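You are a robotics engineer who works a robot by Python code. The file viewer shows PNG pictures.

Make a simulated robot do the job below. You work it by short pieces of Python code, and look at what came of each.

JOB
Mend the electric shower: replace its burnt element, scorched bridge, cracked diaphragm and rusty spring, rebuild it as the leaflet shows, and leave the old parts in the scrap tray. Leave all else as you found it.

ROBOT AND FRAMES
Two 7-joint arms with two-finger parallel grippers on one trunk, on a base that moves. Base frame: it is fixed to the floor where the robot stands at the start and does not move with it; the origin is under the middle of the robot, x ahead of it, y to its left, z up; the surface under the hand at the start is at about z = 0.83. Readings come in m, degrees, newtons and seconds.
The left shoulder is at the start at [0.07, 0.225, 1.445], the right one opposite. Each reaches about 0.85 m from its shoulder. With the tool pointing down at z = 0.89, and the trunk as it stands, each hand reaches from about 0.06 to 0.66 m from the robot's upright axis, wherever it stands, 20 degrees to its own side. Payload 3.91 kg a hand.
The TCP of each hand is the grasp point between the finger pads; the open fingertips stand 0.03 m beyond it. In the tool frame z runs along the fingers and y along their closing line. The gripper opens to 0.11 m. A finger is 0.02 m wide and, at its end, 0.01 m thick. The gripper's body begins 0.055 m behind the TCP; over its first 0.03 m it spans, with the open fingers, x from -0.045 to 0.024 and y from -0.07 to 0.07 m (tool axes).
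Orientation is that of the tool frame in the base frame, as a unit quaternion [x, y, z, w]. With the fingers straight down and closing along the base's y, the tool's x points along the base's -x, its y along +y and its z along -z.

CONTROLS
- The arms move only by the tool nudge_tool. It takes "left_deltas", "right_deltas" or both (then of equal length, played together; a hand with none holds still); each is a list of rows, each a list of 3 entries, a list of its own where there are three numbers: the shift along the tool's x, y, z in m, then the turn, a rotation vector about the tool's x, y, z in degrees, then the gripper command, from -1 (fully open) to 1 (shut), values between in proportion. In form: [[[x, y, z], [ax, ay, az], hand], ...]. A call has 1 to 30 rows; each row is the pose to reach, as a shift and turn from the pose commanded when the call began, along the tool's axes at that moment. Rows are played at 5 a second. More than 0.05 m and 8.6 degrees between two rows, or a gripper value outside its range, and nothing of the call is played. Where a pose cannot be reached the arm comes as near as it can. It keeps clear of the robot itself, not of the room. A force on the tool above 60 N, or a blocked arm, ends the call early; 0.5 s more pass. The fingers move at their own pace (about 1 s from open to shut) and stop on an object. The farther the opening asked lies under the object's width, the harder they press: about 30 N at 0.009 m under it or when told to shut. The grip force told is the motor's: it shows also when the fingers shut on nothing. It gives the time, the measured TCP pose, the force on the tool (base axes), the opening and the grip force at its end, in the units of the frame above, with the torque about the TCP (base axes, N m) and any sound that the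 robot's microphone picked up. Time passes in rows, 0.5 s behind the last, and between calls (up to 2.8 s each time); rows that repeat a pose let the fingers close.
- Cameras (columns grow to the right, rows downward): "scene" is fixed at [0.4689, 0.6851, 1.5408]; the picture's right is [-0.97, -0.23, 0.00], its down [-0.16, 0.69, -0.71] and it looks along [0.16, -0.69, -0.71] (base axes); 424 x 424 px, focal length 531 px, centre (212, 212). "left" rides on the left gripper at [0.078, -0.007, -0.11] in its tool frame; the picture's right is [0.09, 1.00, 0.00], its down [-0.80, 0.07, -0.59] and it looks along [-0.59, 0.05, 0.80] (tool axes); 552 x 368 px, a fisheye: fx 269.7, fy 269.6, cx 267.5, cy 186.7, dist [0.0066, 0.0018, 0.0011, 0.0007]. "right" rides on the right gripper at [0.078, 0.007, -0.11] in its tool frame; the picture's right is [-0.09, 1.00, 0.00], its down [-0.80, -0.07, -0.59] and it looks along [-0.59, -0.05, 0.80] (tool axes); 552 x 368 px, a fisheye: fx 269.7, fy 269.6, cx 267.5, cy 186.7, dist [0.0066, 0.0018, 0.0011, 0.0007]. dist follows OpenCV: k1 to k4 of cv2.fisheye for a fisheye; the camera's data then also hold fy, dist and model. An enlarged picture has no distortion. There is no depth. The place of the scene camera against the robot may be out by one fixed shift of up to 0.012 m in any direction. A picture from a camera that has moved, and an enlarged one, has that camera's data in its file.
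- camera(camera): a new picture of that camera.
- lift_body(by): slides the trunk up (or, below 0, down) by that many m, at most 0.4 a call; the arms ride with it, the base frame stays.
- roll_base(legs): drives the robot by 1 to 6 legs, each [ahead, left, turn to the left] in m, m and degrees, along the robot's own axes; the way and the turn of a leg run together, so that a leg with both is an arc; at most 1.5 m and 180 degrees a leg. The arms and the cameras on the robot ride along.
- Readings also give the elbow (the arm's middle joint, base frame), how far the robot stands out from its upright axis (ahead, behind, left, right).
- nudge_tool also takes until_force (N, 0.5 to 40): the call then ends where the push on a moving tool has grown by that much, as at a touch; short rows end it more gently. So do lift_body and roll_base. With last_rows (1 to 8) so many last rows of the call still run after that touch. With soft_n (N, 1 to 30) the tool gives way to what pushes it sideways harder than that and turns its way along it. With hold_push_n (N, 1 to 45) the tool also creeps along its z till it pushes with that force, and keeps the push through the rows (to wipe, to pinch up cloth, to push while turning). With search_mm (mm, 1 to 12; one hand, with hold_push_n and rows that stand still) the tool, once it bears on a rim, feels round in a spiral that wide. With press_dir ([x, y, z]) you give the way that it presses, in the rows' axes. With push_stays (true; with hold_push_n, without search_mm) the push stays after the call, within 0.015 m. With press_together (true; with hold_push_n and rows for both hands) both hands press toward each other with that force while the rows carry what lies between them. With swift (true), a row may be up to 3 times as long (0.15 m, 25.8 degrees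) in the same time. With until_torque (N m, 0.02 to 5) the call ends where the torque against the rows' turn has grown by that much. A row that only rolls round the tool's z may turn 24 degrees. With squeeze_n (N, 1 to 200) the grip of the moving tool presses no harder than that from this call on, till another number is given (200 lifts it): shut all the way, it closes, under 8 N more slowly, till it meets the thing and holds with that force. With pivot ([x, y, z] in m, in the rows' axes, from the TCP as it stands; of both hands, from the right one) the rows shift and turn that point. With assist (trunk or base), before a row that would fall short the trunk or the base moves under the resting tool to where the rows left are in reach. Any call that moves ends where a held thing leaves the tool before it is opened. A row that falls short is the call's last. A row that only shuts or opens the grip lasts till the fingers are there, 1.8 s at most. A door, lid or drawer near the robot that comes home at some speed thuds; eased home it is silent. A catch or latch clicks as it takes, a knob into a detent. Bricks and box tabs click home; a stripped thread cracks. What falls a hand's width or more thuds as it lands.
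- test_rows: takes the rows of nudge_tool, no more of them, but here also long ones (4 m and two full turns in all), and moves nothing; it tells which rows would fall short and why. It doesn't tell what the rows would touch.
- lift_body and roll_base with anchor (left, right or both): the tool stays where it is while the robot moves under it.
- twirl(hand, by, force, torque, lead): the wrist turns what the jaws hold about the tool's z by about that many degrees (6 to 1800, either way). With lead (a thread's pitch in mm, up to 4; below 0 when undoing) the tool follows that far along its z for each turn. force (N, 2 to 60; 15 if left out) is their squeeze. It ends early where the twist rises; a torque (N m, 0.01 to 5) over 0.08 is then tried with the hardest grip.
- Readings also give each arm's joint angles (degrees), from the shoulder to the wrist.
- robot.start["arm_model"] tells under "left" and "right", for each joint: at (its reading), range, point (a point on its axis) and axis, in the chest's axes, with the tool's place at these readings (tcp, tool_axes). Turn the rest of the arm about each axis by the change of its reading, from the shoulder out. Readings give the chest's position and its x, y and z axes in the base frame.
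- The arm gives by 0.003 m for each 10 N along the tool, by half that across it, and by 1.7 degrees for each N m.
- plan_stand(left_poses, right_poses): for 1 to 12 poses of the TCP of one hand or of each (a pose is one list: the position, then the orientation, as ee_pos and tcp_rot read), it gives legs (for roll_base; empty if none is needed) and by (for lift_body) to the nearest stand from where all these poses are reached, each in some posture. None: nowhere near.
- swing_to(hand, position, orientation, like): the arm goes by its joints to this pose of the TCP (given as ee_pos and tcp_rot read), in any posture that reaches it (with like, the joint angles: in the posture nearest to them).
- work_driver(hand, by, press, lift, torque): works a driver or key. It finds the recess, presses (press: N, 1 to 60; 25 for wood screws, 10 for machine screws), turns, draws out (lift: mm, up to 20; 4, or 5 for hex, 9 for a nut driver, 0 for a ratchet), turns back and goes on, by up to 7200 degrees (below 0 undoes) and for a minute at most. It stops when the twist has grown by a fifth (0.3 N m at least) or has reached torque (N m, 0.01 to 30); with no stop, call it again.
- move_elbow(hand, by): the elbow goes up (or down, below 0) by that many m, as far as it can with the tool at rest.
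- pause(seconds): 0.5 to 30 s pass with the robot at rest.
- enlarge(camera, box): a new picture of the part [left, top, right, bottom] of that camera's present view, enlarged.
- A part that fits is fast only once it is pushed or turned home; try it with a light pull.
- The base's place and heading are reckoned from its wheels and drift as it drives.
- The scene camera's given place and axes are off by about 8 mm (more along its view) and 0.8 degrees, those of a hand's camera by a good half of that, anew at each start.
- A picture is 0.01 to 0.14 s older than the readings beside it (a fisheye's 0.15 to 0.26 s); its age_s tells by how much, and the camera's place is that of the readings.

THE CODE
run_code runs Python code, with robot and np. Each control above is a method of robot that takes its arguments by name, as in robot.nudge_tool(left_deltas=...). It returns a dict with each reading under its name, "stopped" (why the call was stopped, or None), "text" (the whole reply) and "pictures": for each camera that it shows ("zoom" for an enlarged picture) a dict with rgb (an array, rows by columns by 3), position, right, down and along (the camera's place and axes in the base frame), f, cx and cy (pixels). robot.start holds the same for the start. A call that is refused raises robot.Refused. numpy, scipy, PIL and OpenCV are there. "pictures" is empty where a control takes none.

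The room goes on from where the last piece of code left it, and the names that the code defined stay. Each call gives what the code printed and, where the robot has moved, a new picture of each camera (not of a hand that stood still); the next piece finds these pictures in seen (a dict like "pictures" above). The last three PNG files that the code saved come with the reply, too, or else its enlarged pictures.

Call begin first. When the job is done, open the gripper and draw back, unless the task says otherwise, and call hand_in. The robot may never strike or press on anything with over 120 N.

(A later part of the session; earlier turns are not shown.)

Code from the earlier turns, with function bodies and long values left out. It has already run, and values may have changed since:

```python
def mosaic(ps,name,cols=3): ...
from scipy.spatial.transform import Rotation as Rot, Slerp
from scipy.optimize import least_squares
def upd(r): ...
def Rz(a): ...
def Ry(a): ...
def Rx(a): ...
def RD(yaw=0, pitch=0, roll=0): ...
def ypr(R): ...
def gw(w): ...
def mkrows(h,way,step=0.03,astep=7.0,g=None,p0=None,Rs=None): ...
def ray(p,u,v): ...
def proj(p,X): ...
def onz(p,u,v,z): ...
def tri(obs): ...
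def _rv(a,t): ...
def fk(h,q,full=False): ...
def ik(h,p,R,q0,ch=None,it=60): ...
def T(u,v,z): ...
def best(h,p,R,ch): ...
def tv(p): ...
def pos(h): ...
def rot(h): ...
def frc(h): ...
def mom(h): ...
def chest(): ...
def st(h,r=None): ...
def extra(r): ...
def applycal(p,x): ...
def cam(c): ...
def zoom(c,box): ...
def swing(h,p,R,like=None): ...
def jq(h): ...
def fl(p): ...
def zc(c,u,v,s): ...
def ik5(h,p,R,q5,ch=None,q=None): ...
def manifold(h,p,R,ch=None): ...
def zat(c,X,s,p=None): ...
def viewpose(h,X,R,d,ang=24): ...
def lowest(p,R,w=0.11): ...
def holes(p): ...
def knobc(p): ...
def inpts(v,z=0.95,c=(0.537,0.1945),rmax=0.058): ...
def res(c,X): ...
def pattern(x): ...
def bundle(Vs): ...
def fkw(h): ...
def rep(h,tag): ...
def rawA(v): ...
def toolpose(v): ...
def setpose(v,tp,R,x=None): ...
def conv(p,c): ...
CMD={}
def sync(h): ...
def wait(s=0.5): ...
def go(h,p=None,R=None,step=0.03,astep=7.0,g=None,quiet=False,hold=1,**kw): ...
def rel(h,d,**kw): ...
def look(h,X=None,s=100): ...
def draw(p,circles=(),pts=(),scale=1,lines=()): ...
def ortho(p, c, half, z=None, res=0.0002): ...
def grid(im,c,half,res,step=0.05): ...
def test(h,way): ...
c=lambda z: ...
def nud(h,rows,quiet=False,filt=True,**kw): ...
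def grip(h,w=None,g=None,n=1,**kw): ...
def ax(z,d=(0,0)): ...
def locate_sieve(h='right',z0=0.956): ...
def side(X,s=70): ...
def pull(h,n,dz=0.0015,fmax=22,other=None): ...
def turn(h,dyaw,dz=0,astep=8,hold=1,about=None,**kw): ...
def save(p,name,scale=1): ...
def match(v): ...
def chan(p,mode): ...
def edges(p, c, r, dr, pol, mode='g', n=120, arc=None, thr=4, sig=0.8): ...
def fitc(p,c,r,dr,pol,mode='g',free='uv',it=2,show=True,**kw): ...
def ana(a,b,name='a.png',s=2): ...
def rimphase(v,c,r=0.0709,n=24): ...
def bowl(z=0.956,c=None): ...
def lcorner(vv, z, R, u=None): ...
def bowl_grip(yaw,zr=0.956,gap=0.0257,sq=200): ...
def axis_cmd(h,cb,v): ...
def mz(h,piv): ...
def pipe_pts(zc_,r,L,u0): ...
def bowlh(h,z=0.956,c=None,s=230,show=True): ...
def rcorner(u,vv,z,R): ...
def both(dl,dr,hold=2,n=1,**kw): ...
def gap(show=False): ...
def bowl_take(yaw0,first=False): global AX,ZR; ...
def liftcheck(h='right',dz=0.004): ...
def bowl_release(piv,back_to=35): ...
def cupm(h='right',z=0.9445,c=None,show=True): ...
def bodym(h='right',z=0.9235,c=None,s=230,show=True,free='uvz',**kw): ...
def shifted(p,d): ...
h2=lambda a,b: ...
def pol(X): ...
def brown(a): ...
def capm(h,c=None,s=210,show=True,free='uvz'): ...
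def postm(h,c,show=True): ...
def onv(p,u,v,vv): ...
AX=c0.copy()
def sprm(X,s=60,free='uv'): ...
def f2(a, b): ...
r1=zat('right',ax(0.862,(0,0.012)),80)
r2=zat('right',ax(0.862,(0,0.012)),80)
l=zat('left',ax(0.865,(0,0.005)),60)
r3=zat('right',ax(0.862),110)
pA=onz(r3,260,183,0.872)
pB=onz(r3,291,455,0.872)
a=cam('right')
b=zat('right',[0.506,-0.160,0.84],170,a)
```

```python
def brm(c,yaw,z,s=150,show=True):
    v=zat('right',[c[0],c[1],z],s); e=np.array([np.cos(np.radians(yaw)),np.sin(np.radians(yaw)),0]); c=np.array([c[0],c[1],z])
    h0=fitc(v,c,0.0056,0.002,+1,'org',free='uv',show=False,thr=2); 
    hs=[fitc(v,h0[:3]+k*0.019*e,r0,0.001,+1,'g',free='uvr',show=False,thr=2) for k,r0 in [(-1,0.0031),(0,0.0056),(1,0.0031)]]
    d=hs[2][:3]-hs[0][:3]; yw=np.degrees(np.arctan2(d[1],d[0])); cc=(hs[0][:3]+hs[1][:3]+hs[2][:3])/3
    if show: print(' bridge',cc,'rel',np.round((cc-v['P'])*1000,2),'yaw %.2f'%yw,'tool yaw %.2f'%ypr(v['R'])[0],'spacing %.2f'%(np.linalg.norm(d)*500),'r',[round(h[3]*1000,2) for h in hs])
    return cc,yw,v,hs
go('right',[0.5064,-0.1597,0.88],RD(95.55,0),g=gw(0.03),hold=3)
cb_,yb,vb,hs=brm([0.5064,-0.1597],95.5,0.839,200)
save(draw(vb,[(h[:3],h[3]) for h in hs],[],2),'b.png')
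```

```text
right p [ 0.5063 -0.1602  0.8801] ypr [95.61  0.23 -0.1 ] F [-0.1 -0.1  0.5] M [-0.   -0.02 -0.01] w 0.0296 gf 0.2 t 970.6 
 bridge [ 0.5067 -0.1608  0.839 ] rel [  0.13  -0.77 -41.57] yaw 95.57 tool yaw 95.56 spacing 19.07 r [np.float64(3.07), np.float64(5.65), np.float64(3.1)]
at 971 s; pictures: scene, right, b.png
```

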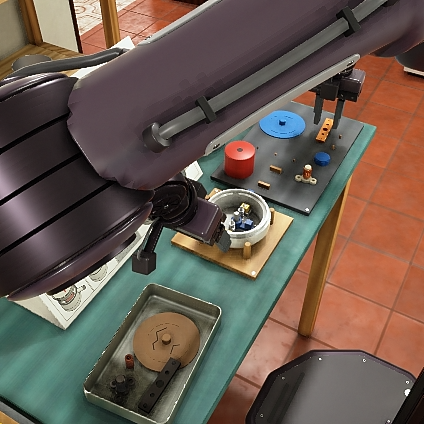

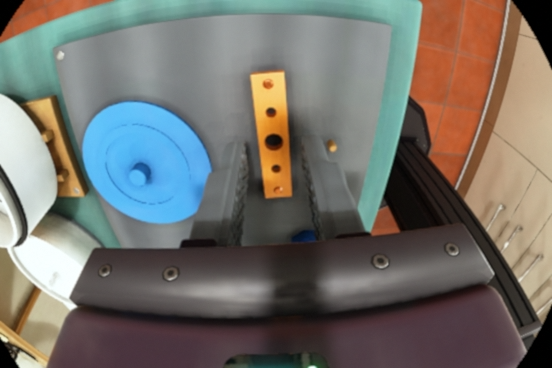

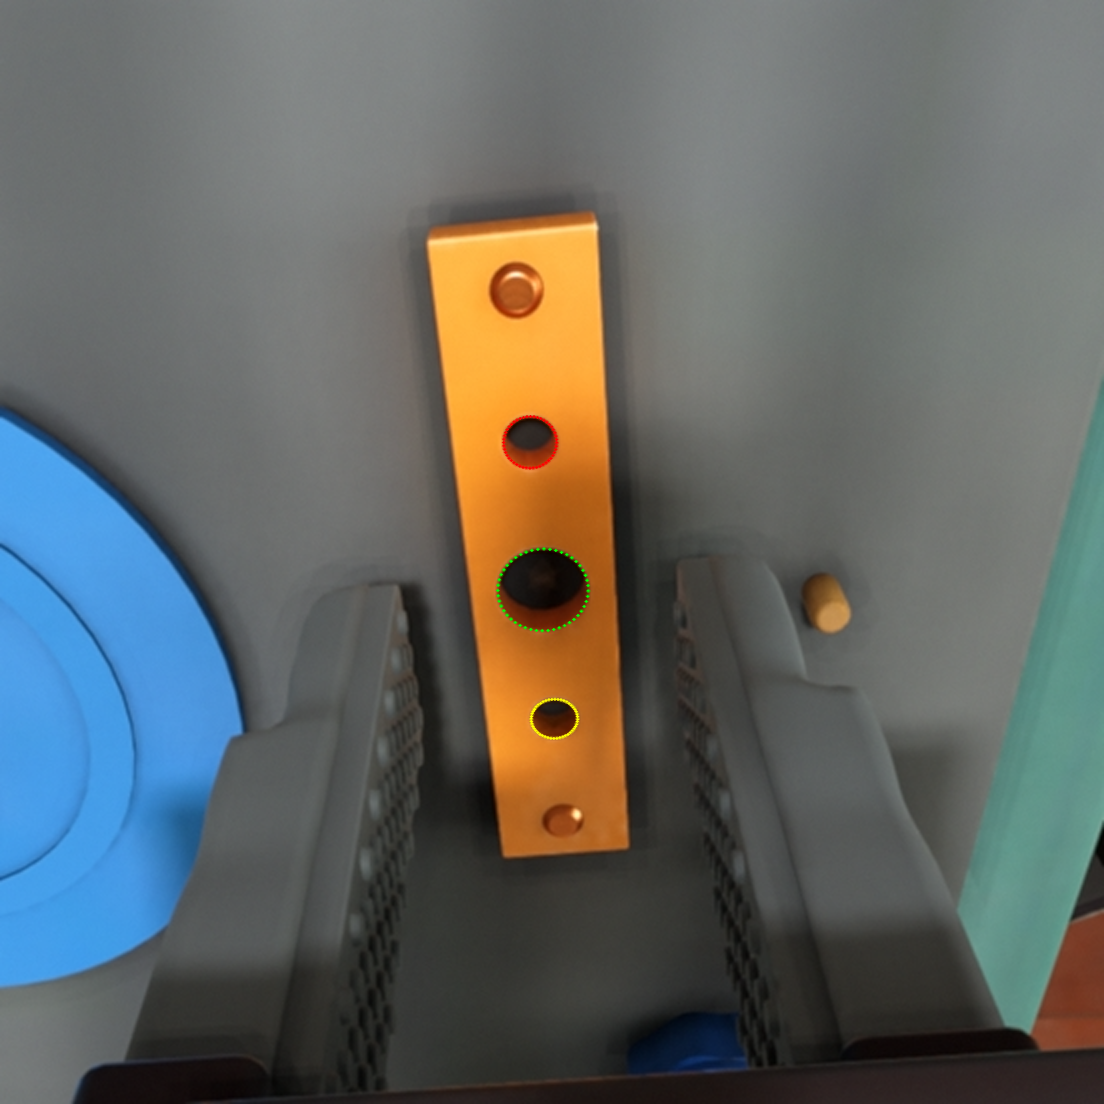

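```python
d=cb_-vb['P']
rel('right',[d[0],d[1]+0.0003,-0.012],step=0.004,hold=1)
r=rel('right',[0,0,-0.012],step=0.002,hold=1,until_force=3)
cb_,yb,vb,hs=brm(cb_,95.5,0.839,200)
```

```text
right p [ 0.5083 -0.162   0.8674] ypr [95.61  0.23 -0.1 ] F [-0.9  0.2  0.6] M [ 0.02 -0.02 -0.01] w 0.0296 gf 0.1 t 971.6 
  >> stopped in row 6 (right hand): the force on the tool changed by as much as was asked; the commanded pose now lies on the row's line, as far along as the tool got
right p [ 0.507  -0.1618  0.8606] ypr [95.61  0.23 -0.1 ] F [-0.8 -0.2  0. ] M [ 0.01  0.01 -0.01] w 0.0296 gf 0.1 t 973.2 STOP stopped in row 6 (right hand): the force on the tool changed by as much as was asked; the commanded pose now lies on the row's line, as far along as the tool got
 bridge [ 0.5065 -0.161   0.839 ] rel [ -0.58   0.58 -22.25] yaw 95.67 tool yaw 95.58 spacing 19.18 r [np.float64(3.08), np.float64(5.69), np.float64(3.12)]
at 973 s; pictures: scene, right, 1274_zoom.png
```

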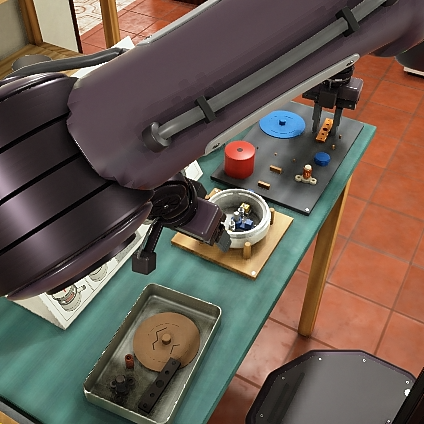

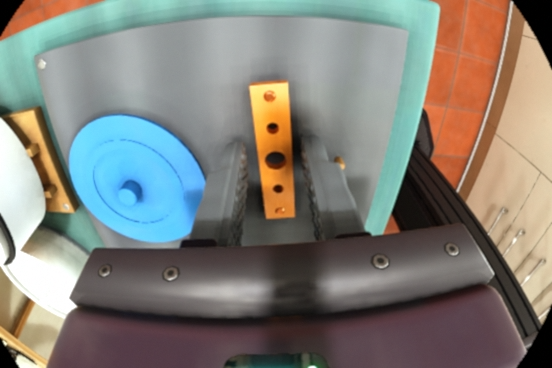

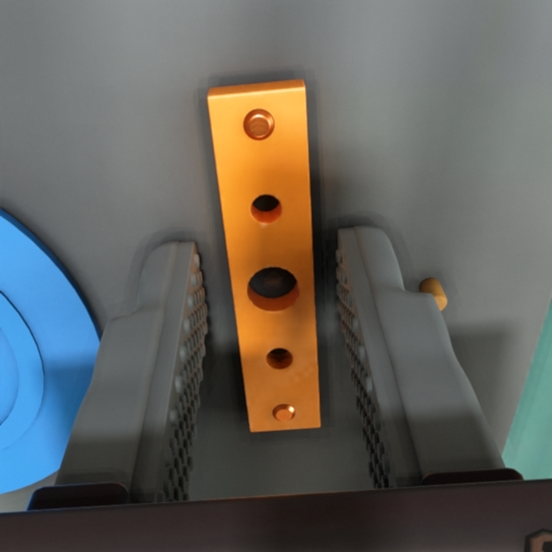

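```python
rel('right',[-0.0004,0.0,0.001],hold=2)
grip('right',g=1,n=2,squeeze_n=20)
wait(0.6)
rel('right',[0,0,0.03],step=0.006,hold=3)
p=cam('right')
cb_,yb,vb,hs=brm(p['P'][:2],95.5,p['P'][2]-0.022,200)
save(draw(vb,[(h[:3],h[3]) for h in hs],[],2),'b.png')
```

```text
right p [ 0.5062 -0.1612  0.862 ] ypr [95.61  0.23 -0.1 ] F [1.2 0.2 0.5] M [-0.01 -0.    0.02] w 0.0296 gf 0.1 t 974.5 
right p [ 0.5061 -0.161   0.8615] ypr [95.61  0.16 -0.01] F [-0.8 -0.8  2.4] M [-0.05  0.01  0.01] w 0.0178 gf 17.4 t 975.9 
right p [ 0.5069 -0.1628  0.8913] ypr [95.45  0.    0.  ] F [ 0.  -0.1 -0.3] M [0.03 0.02 0.01] w 0.0178 gf 17.6 t 978.2 
 bridge [ 0.5068 -0.1631  0.8699] rel [  0.06  -0.4  -22.  ] yaw 95.70 tool yaw 95.45 spacing 19.46 r [np.float64(2.82), np.float64(5.32), np.float64(2.38)]
at 978 s; pictures: scene, right, b.png
```

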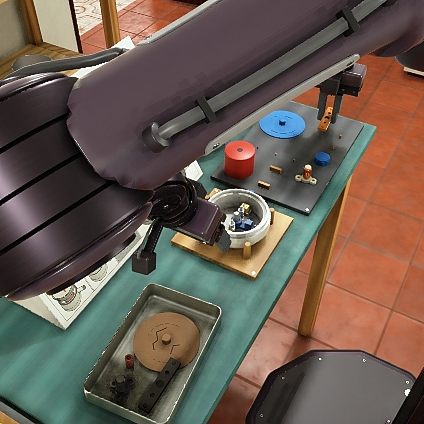

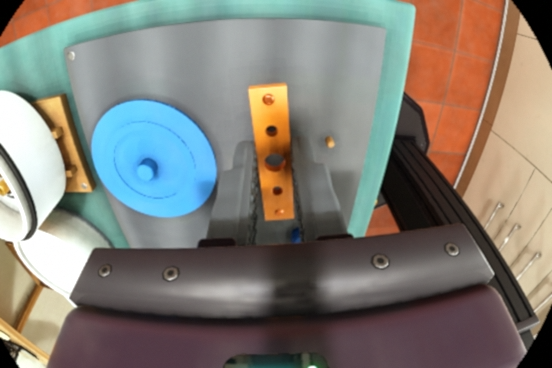

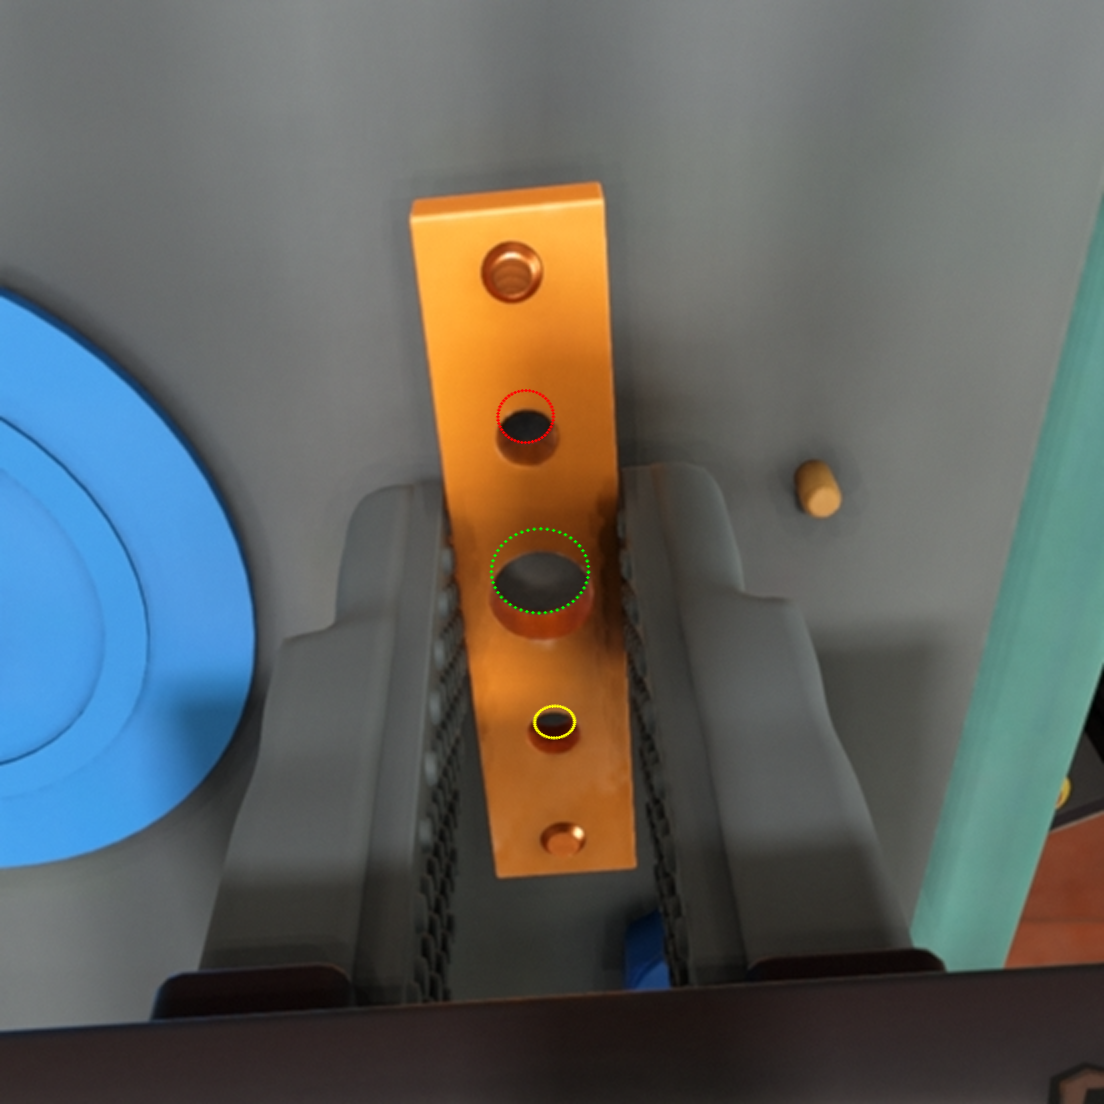

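```python
def pnp(views,x0,free=(0,1,2,3,4,5)):
    # views: list of (picture, model point, pixel); x = position + (yaw, rot about u, rot about v)
    x0=np.array(x0,float)
    def M(x): return Rot.from_euler('x',x[4],degrees=True).as_matrix()@Rot.from_euler('y',x[5],degrees=True).as_matrix()@Rz(x[3])
    def f(y):
        x=x0.copy(); x[list(free)]=y
        return np.concatenate([proj(p,x[:3]+M(x)@np.array(m))-np.array(q) for p,m,q in views])
    s=least_squares(f,x0[list(free)],x_scale=np.array([.001,.001,.001,1,1,1])[list(free)]); x=x0.copy(); x[list(free)]=s.x
    return x,np.round(s.fun,2)
mp=[(-0.042,-0.009,0),(-0.042,0.009,0),(0.042,0.009,0),(0.042,-0.009,0),(-0.019,0,0),(0,0,0),(0.019,0,0)]
px=[(412,217),(603,197),(636,868),(498,878),(527,437),(541,596),(554,733)]
xb,res=pnp([(vb,m,h2(*q)) for m,q in zip(mp,px)],[*cb_,95.5,0,0],free=(0,1,2,3,4)); print(xb,res,(xb[:3]-vb['P'])*1000,ypr(vb['R']))
BRT=vb['R'].T@(xb[:3]-vb['P']); print('in tool',BRT*1000)
go('right',[0.51,-0.15,0.96],None)
go('right',ax(0.96,(0,-0.03)),RD(91.5,0))
go('right',ax(0.925,(0,-0.001)),RD(91.5,0),hold=3)
l=zat('left',ax(0.885),110)
r_=zat('right',ax(0.885),200)
save(fl(l),'l.png',2); save(r_,'b.png',2)
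```

```text
[ 0.5066 -0.1604  0.8691 95.4746  1.0282  0.    ] [-0.49 -0.25  0.12  0.45 -0.08  0.37 -0.04  0.09  0.21  0.07  0.34 -0.21 -0.03 -0.55] [ -0.1489   2.3269 -22.7513] [95.4524  0.0596 -0.0161]
in tool [-2.3542 -0.0664 22.7489]
right p [ 0.5109 -0.1506  0.9614] ypr [95.45  0.16 -0.01] F [-0.1  0.2 -0.2] M [-0.01  0.01  0.01] w 0.0178 gf 17.6 t 979.2 
right p [0.54   0.1656 0.9595] ypr [91.62  0.16 -0.02] F [0.5 0.  0.6] M [-0.01 -0.02 -0.01] w 0.0178 gf 17.3 t 982.1 
right p [0.5398 0.191  0.9246] ypr [91.62  0.16 -0.02] F [ 0.2 -0.4  0. ] M [-0.01  0.03 -0.02] w 0.0178 gf 17.8 t 983.1
at 983 s; pictures: scene, right, l.png, b.png
```

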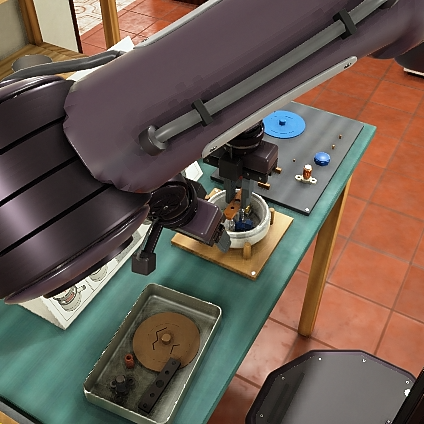

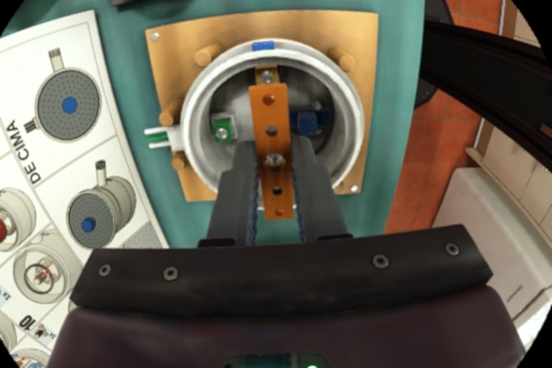

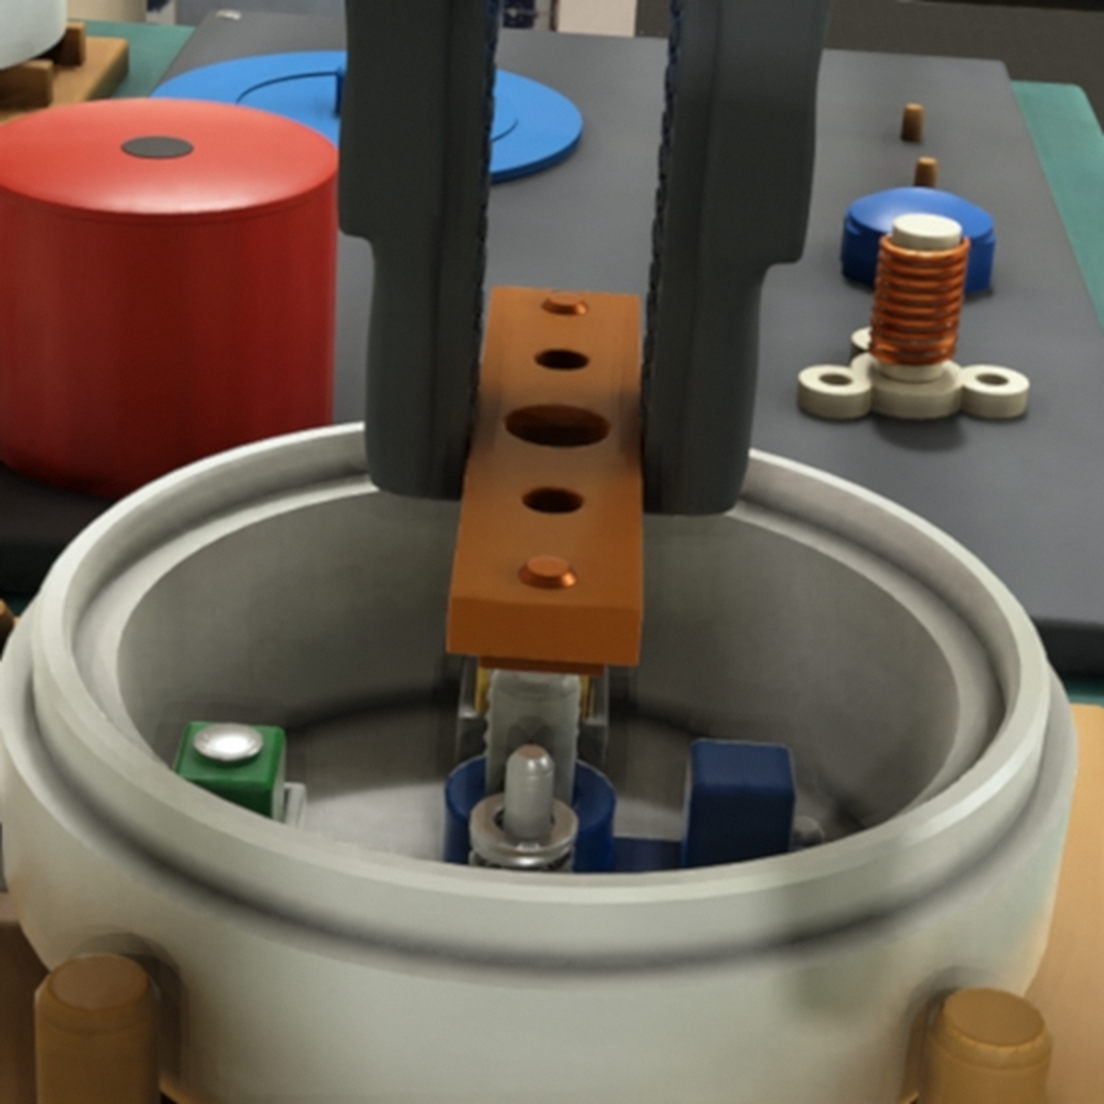

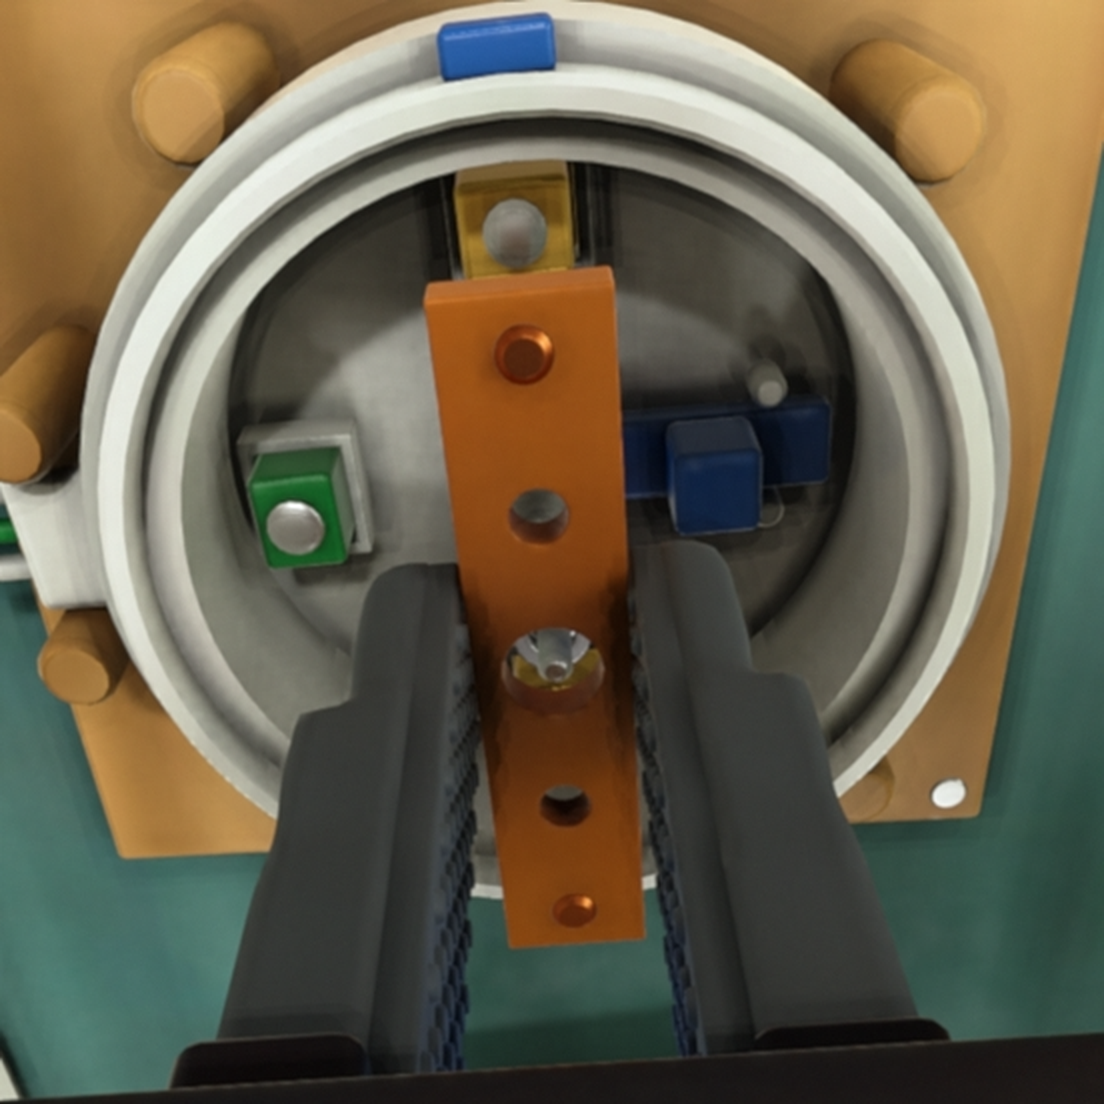

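```python
pin=tri([(r_,*h2(555,670)),(l,*f2(532,751))])
hl=[tri([(r_,*h2(*a_)),(l,*f2(*b_))]) for a_,b_ in [((539,516),(561,359)),((553,671),(557,426)),((566,805),(553,500))]]
print(pin); [print(h) for h in hl]
d=hl[2][0]-hl[0][0]; print('yaw',np.degrees(np.arctan2(d[1],d[0])),'tilt',np.degrees(d[2]/0.038),'pin-hole',(pin[0]-hl[2][0])*1000,'centre rel',(hl[1][0]-r_['P'])*1000)
cx_=fitc(r_,[AX[0],AX[1],0.872],0.047,0.0025,+1,'g',free='uvz',thr=1.5)
cx2=fitc(r_,[AX[0],AX[1],0.872],0.047,0.0025,+1,'g',free='uv',thr=1.5)
print('pin - axis',(pin[0]-cx2[:3])*1000)
```

```text
(array([0.5391, 0.2121, 0.871 ]), [0.4, 0.4])
(array([0.5397, 0.1748, 0.9009]), [0.29, 0.29])
(array([0.5391, 0.194 , 0.9009]), [0.32, 0.32])
(array([0.5385, 0.2132, 0.9011]), [0.32, 0.32])
yaw 91.87675418108606 tilt 0.27157592185453305 pin-hole [  0.5999  -1.1148 -30.0964] centre rel [ -0.2461   2.673  -23.474 ]
  circle [0.5401 0.1925 0.8735 0.047 ] rel [  0.68   1.18 -50.87] n 85 / 89 rms 0.08
  circle [0.5401 0.1927 0.872  0.047 ] rel [  0.76   1.4  -52.34] n 62 / 88 rms 0.23
pin - axis [-1.078  19.384  -1.0372]
at 983 s; pictures: none, as the robot has not moved
```

```python
go('right',CMD['right'][0]+[0.0006,-0.0012,-0.020],Rz(-0.2)@CMD['right'][1],step=0.005,hold=3)
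l=zat('left',ax(0.875),90)
r_=zat('right',ax(0.875),215)
cx_=fitc(r_,[AX[0],AX[1],0.872],0.047,0.0025,+1,'g',free='uvz',thr=1.5)
rz=zat('right',ax(0.878),100)
B=r_['P']+r_['R']@np.array([-0.0026,-0.0001,0.0233]); print('bridge',B,'axis-bridge',(cx_[:3]-B)*1000)
save(fl(l),'l.png',2); save(rz,'b.png',2)
```

```text
right p [0.5395 0.1908 0.9047] ypr [91.21  0.05 -0.25] F [ 0.9  0.1 -0.4] M [0.05 0.02 0.02] w 0.0178 gf 17.7 t 985.4 
  circle [0.5393 0.1936 0.8738 0.047 ] rel [ -0.68   2.51 -30.81] n 91 / 96 rms 0.09
bridge [0.5401 0.1937 0.8813] axis-bridge [-0.8387 -0.0965 -7.5093]
at 985 s; pictures: scene, right, l.png, b.png
```

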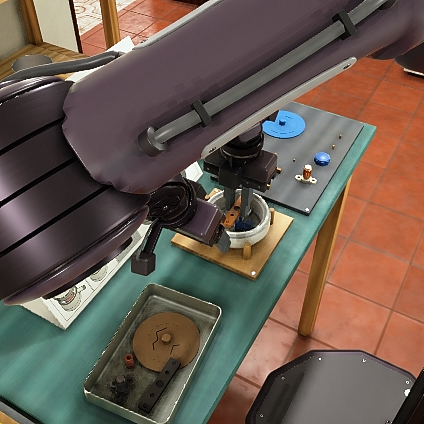

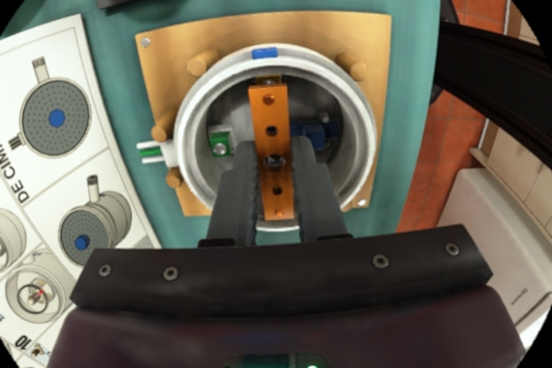

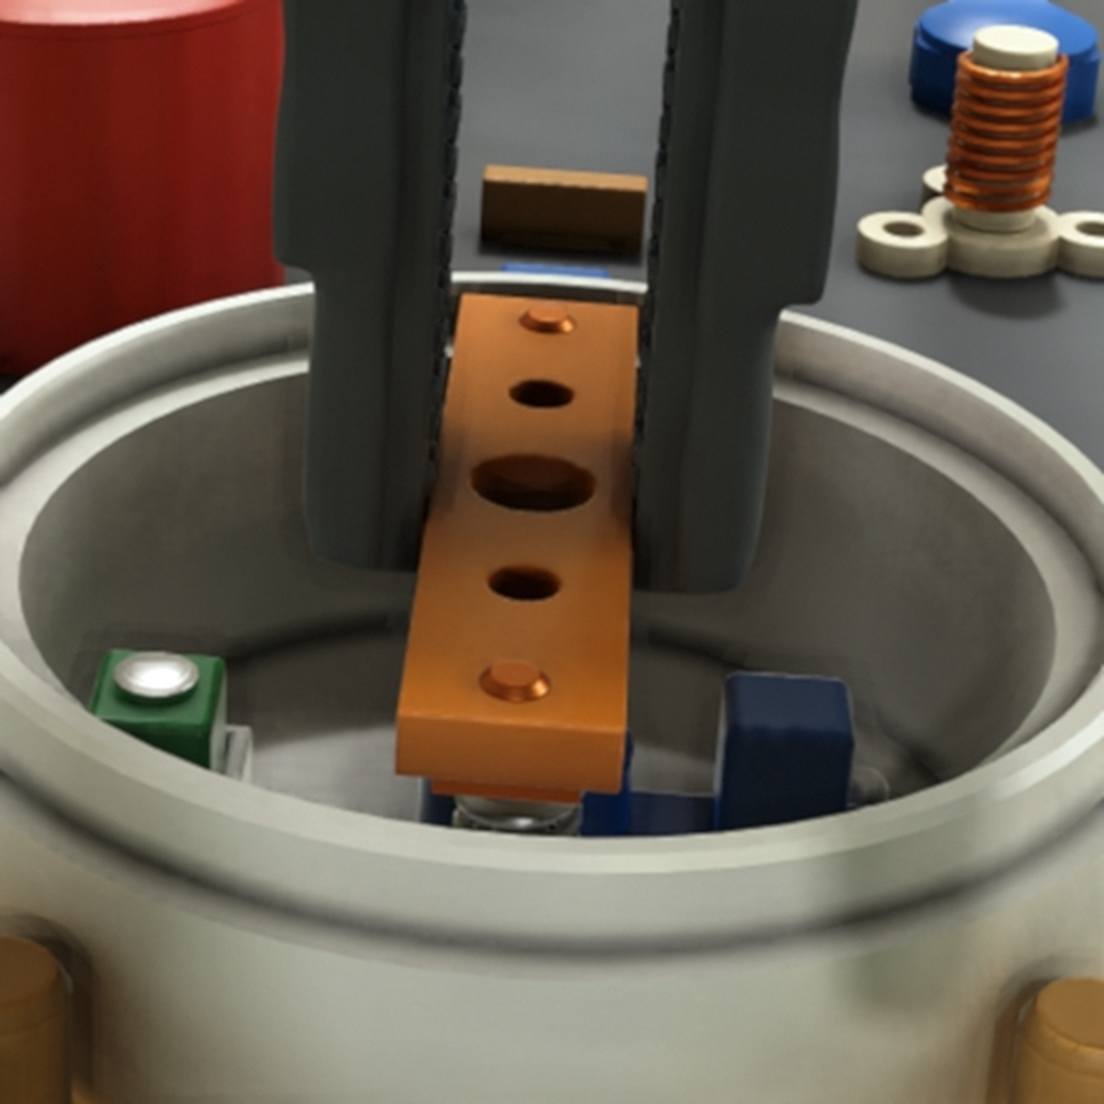

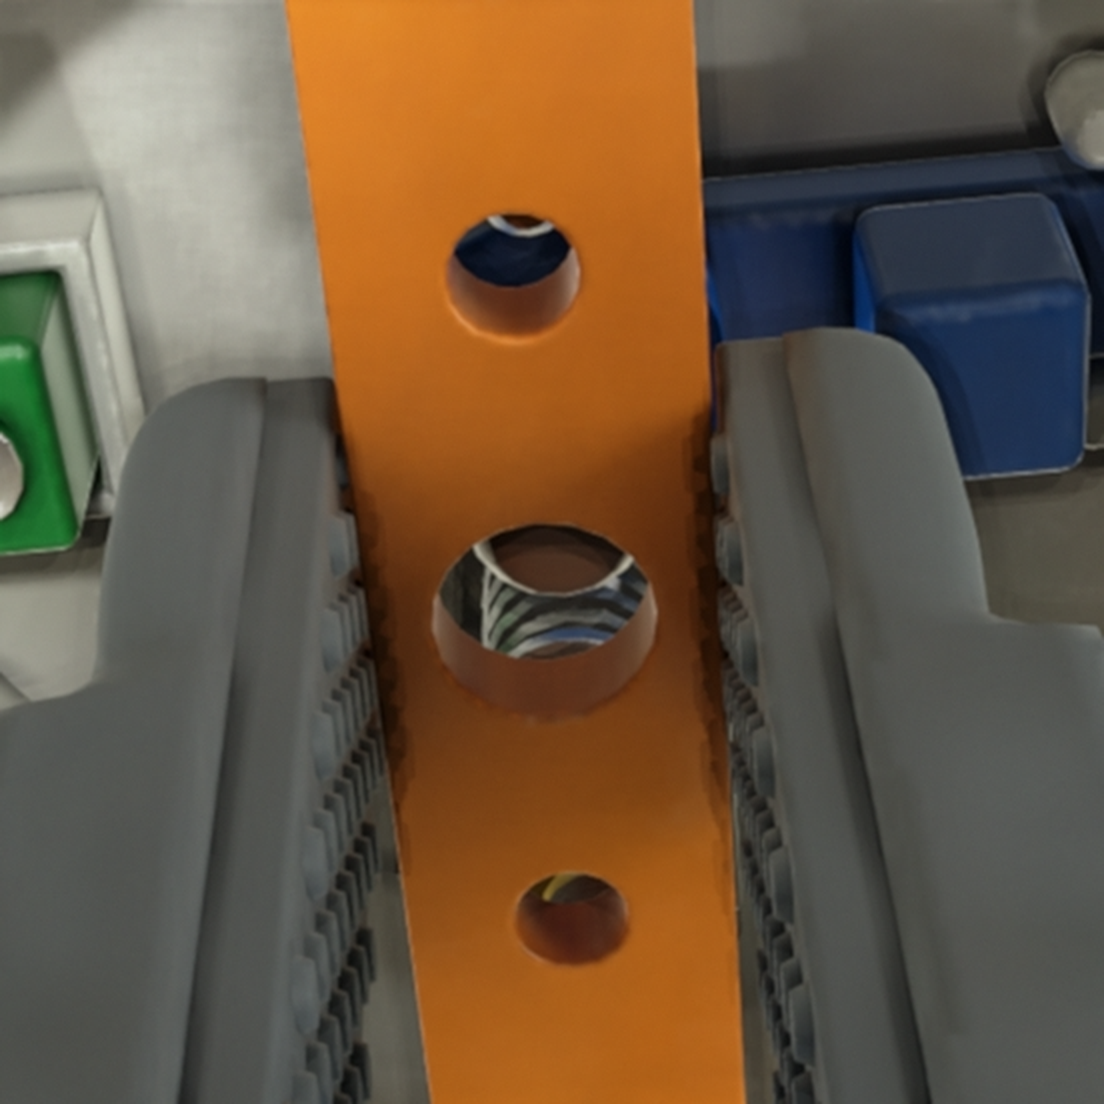

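```python
rel('right',[-0.0008,0,-0.002],hold=3)
rz1=zat('right',ax(0.876),100)
r=rel('right',[0,0,-0.006],step=0.001,hold=2,until_force=2.5)
rz2=zat('right',ax(0.872),100)
mosaic([rz1,rz2],'m.png',2)
```

```text
right p [0.5393 0.1903 0.9018] ypr [91.21  0.05 -0.25] F [0.  0.  0.1] M [ 0.02 -0.    0.01] w 0.0178 gf 17.8 t 986.3 
right p [0.5388 0.1904 0.8956] ypr [91.21  0.05 -0.25] F [-0.3 -0.4 -0.3] M [-0.02  0.01  0.01] w 0.0178 gf 17.7 t 988.1
at 988 s; pictures: scene, right, m.png
```

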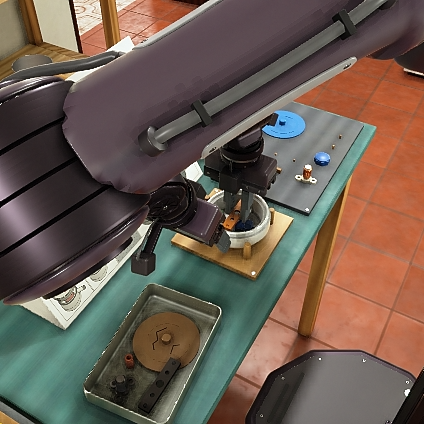

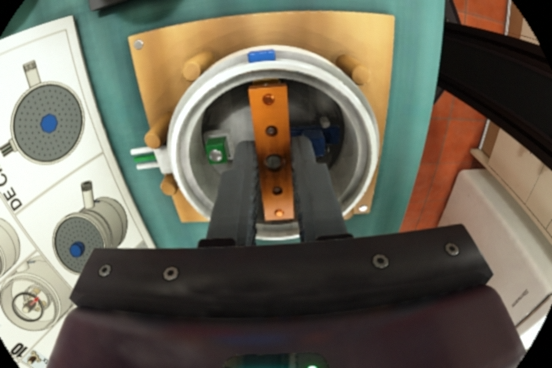

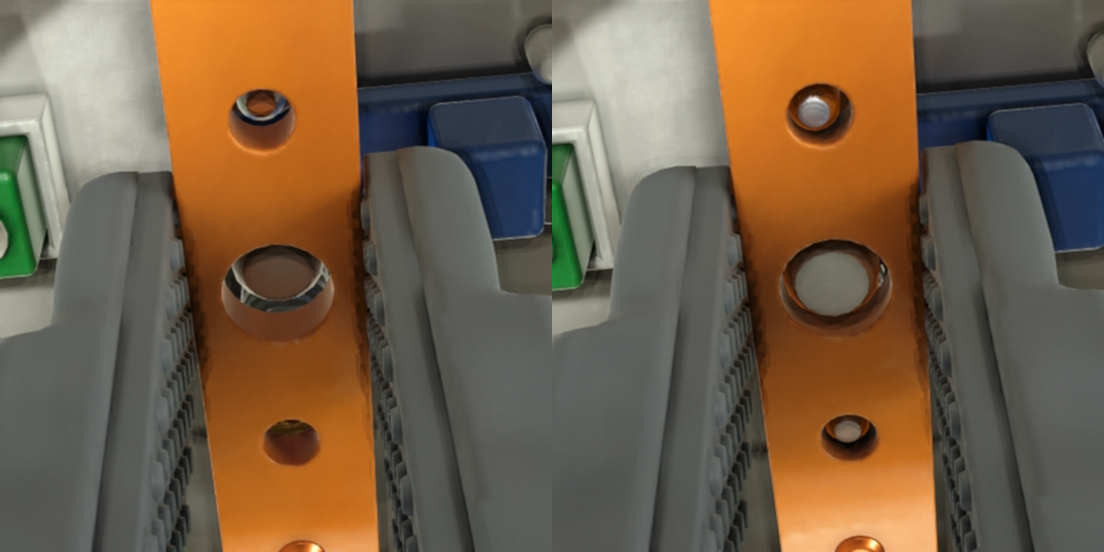

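```python
r=rel('right',[0.0003,0,-0.0042],step=0.001,hold=3,until_force=2.5)
rz1=zat('right',ax(0.87),100)
grip('right',w=0.026,n=2)
rz2=zat('right',ax(0.87),100)
rel('right',[0,0,0.05],step=0.008,hold=3)
l=zat('left',ax(0.868),90)
r3=zat('right',ax(0.868),190)
mosaic([rz1,rz2,fl(l),r3],'m.png',2)
```

```text
right p [0.5399 0.1907 0.8921] ypr [91.21 -0.04 -0.32] F [ 0.5  1.3 -0.8] M [0.02 0.01 0.02] w 0.0178 gf 17.9 t 989.9 
right p [0.54   0.1903 0.8919] ypr [91.14 -0.04 -0.32] F [-1.2 -0.2 -1. ] M [ 0.01  0.   -0.02] w 0.0257 gf 0.0 t 991.1 
right p [0.5396 0.1907 0.9432] ypr [91.14 -0.04 -0.32] F [-1.  -0.3  1. ] M [ 0.01  0.   -0.01] w 0.0257 gf 0.0 t 993.2
at 993 s; pictures: scene, right, m.png
```

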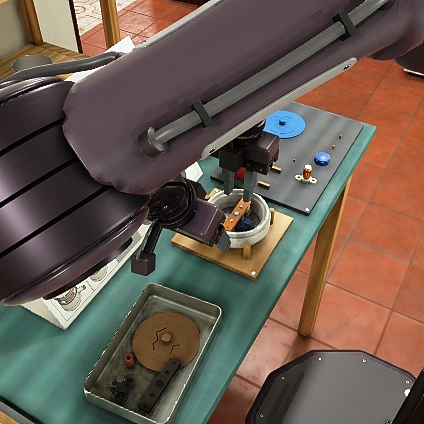

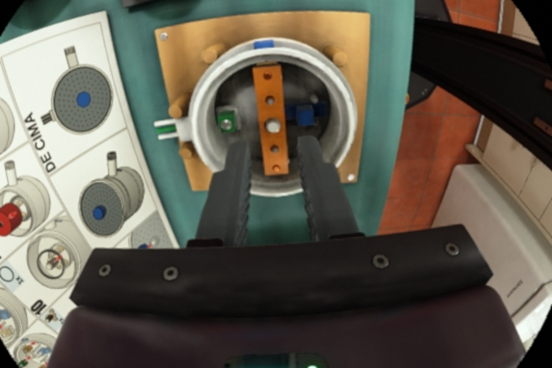

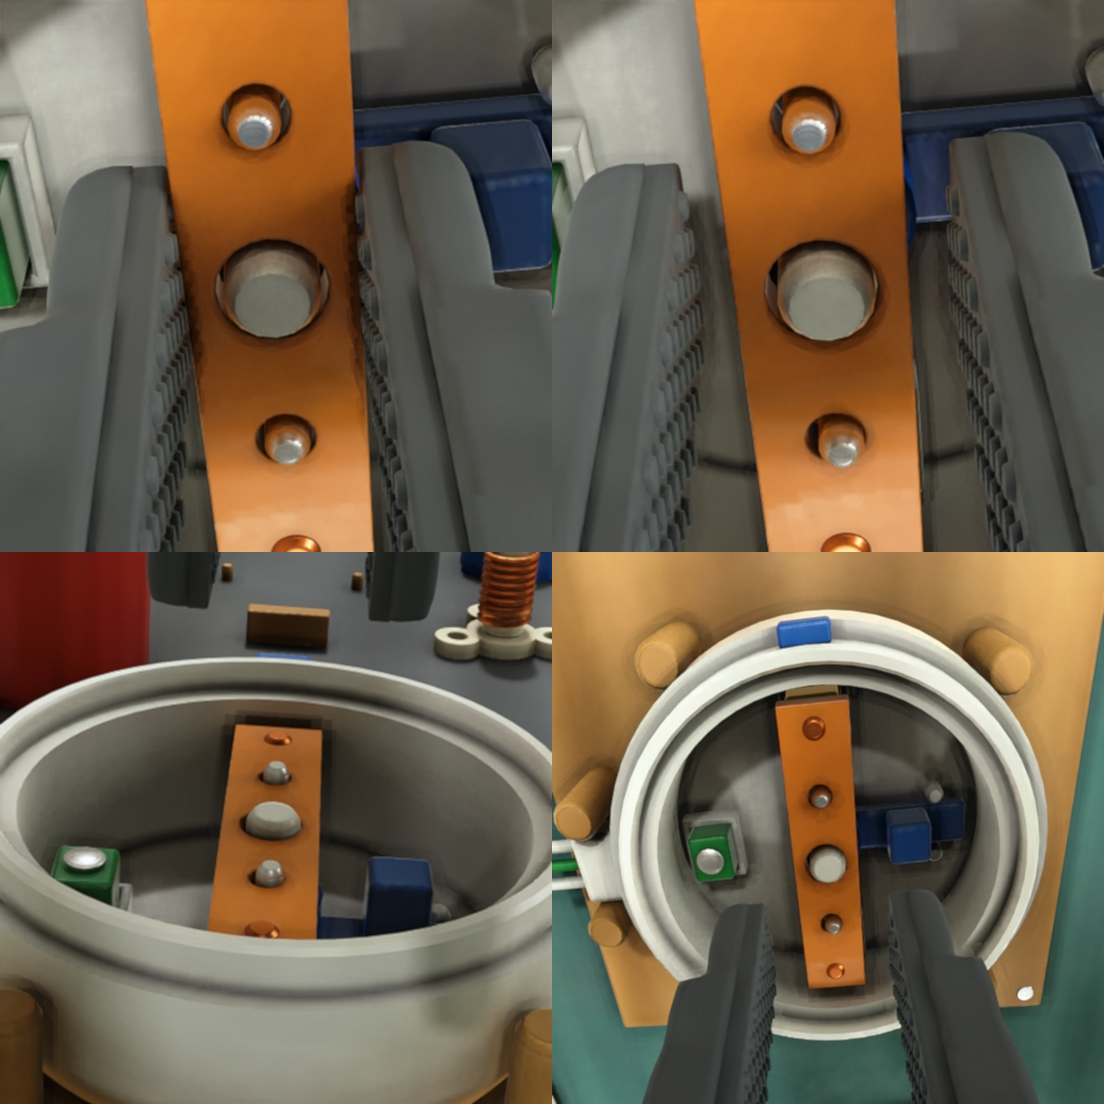

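```python
go('right',ax(1.02,(0,-0.1)),RD(90,0),g=gw(0.035),squeeze_n=200)
test('left',[([0.56,0.30,1.06],RD(-90,0)),([0.56,0.30,1.06],RD(-90,0,35))])
go('left',[0.57,0.29,1.06],RD(-90,0,0),hold=3)
a=cam('left'); save(a,'a.png',2)
```

```text
right p [0.5408 0.0924 1.0191] ypr [90.15 -0.18  0.43] F [ 0.5 -0.2  0.1] M [0.01 0.03 0.  ] w 0.0346 gf 0.1 t 994.9 
every row is in reach
left p [0.5691 0.2907 1.0631] ypr [-89.69  -0.18  -0.14] F [-0.6 -0.1 -0.9] M [-0.01  0.02 -0.02] w 0.0801 gf 0.1 t 997.1
at 997 s; pictures: scene, right, left, a.png
```

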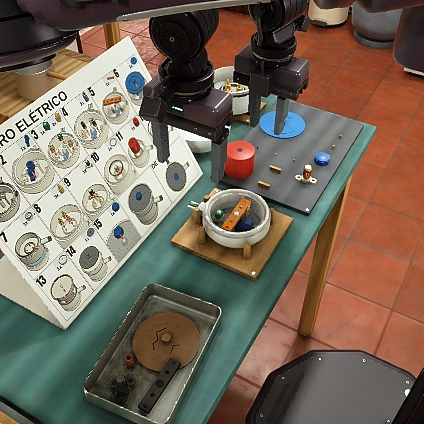

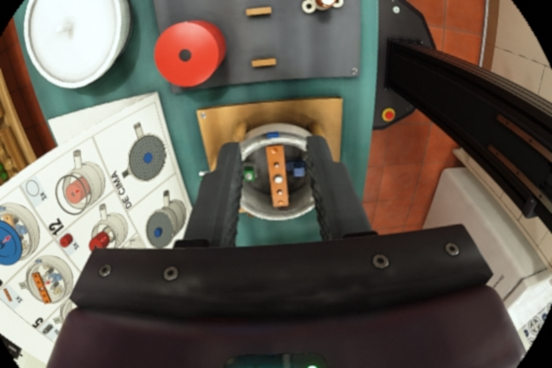

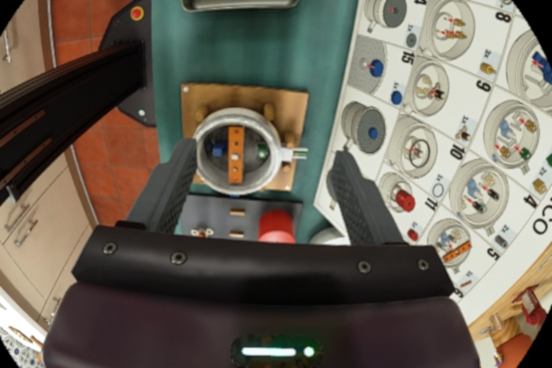

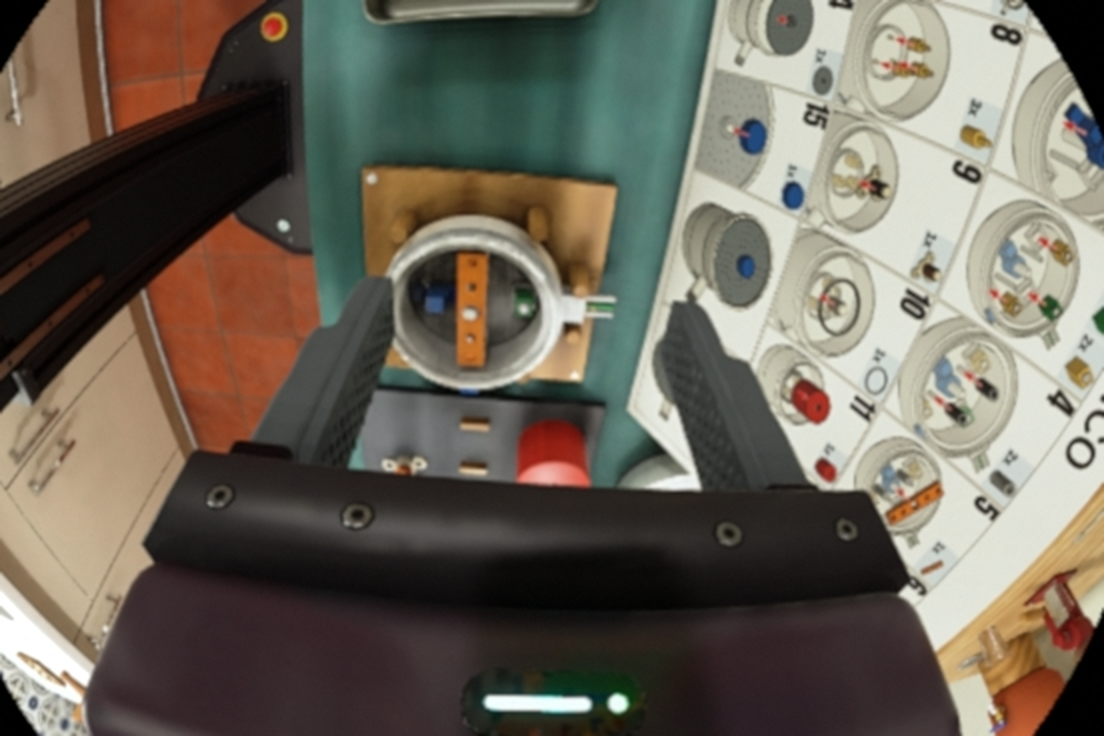

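```python
ims=[np.rot90(zc('left',u,v,85)['rgb'],1) for u,v in [(480,192),(452,245),(512,135),(428,88),(412,150),(398,200)]]
ims2=[np.rot90(zc('right',u,v,90)['rgb'],-1) for u,v in [(45,280),(45,240),(80,180)]]
mosaic(ims+ims2,'m.png',3)
save(zoom('scene',[0,40,212,330]),'s.png',2)
```

```text
at 997 s; pictures: m.png, s.png
```

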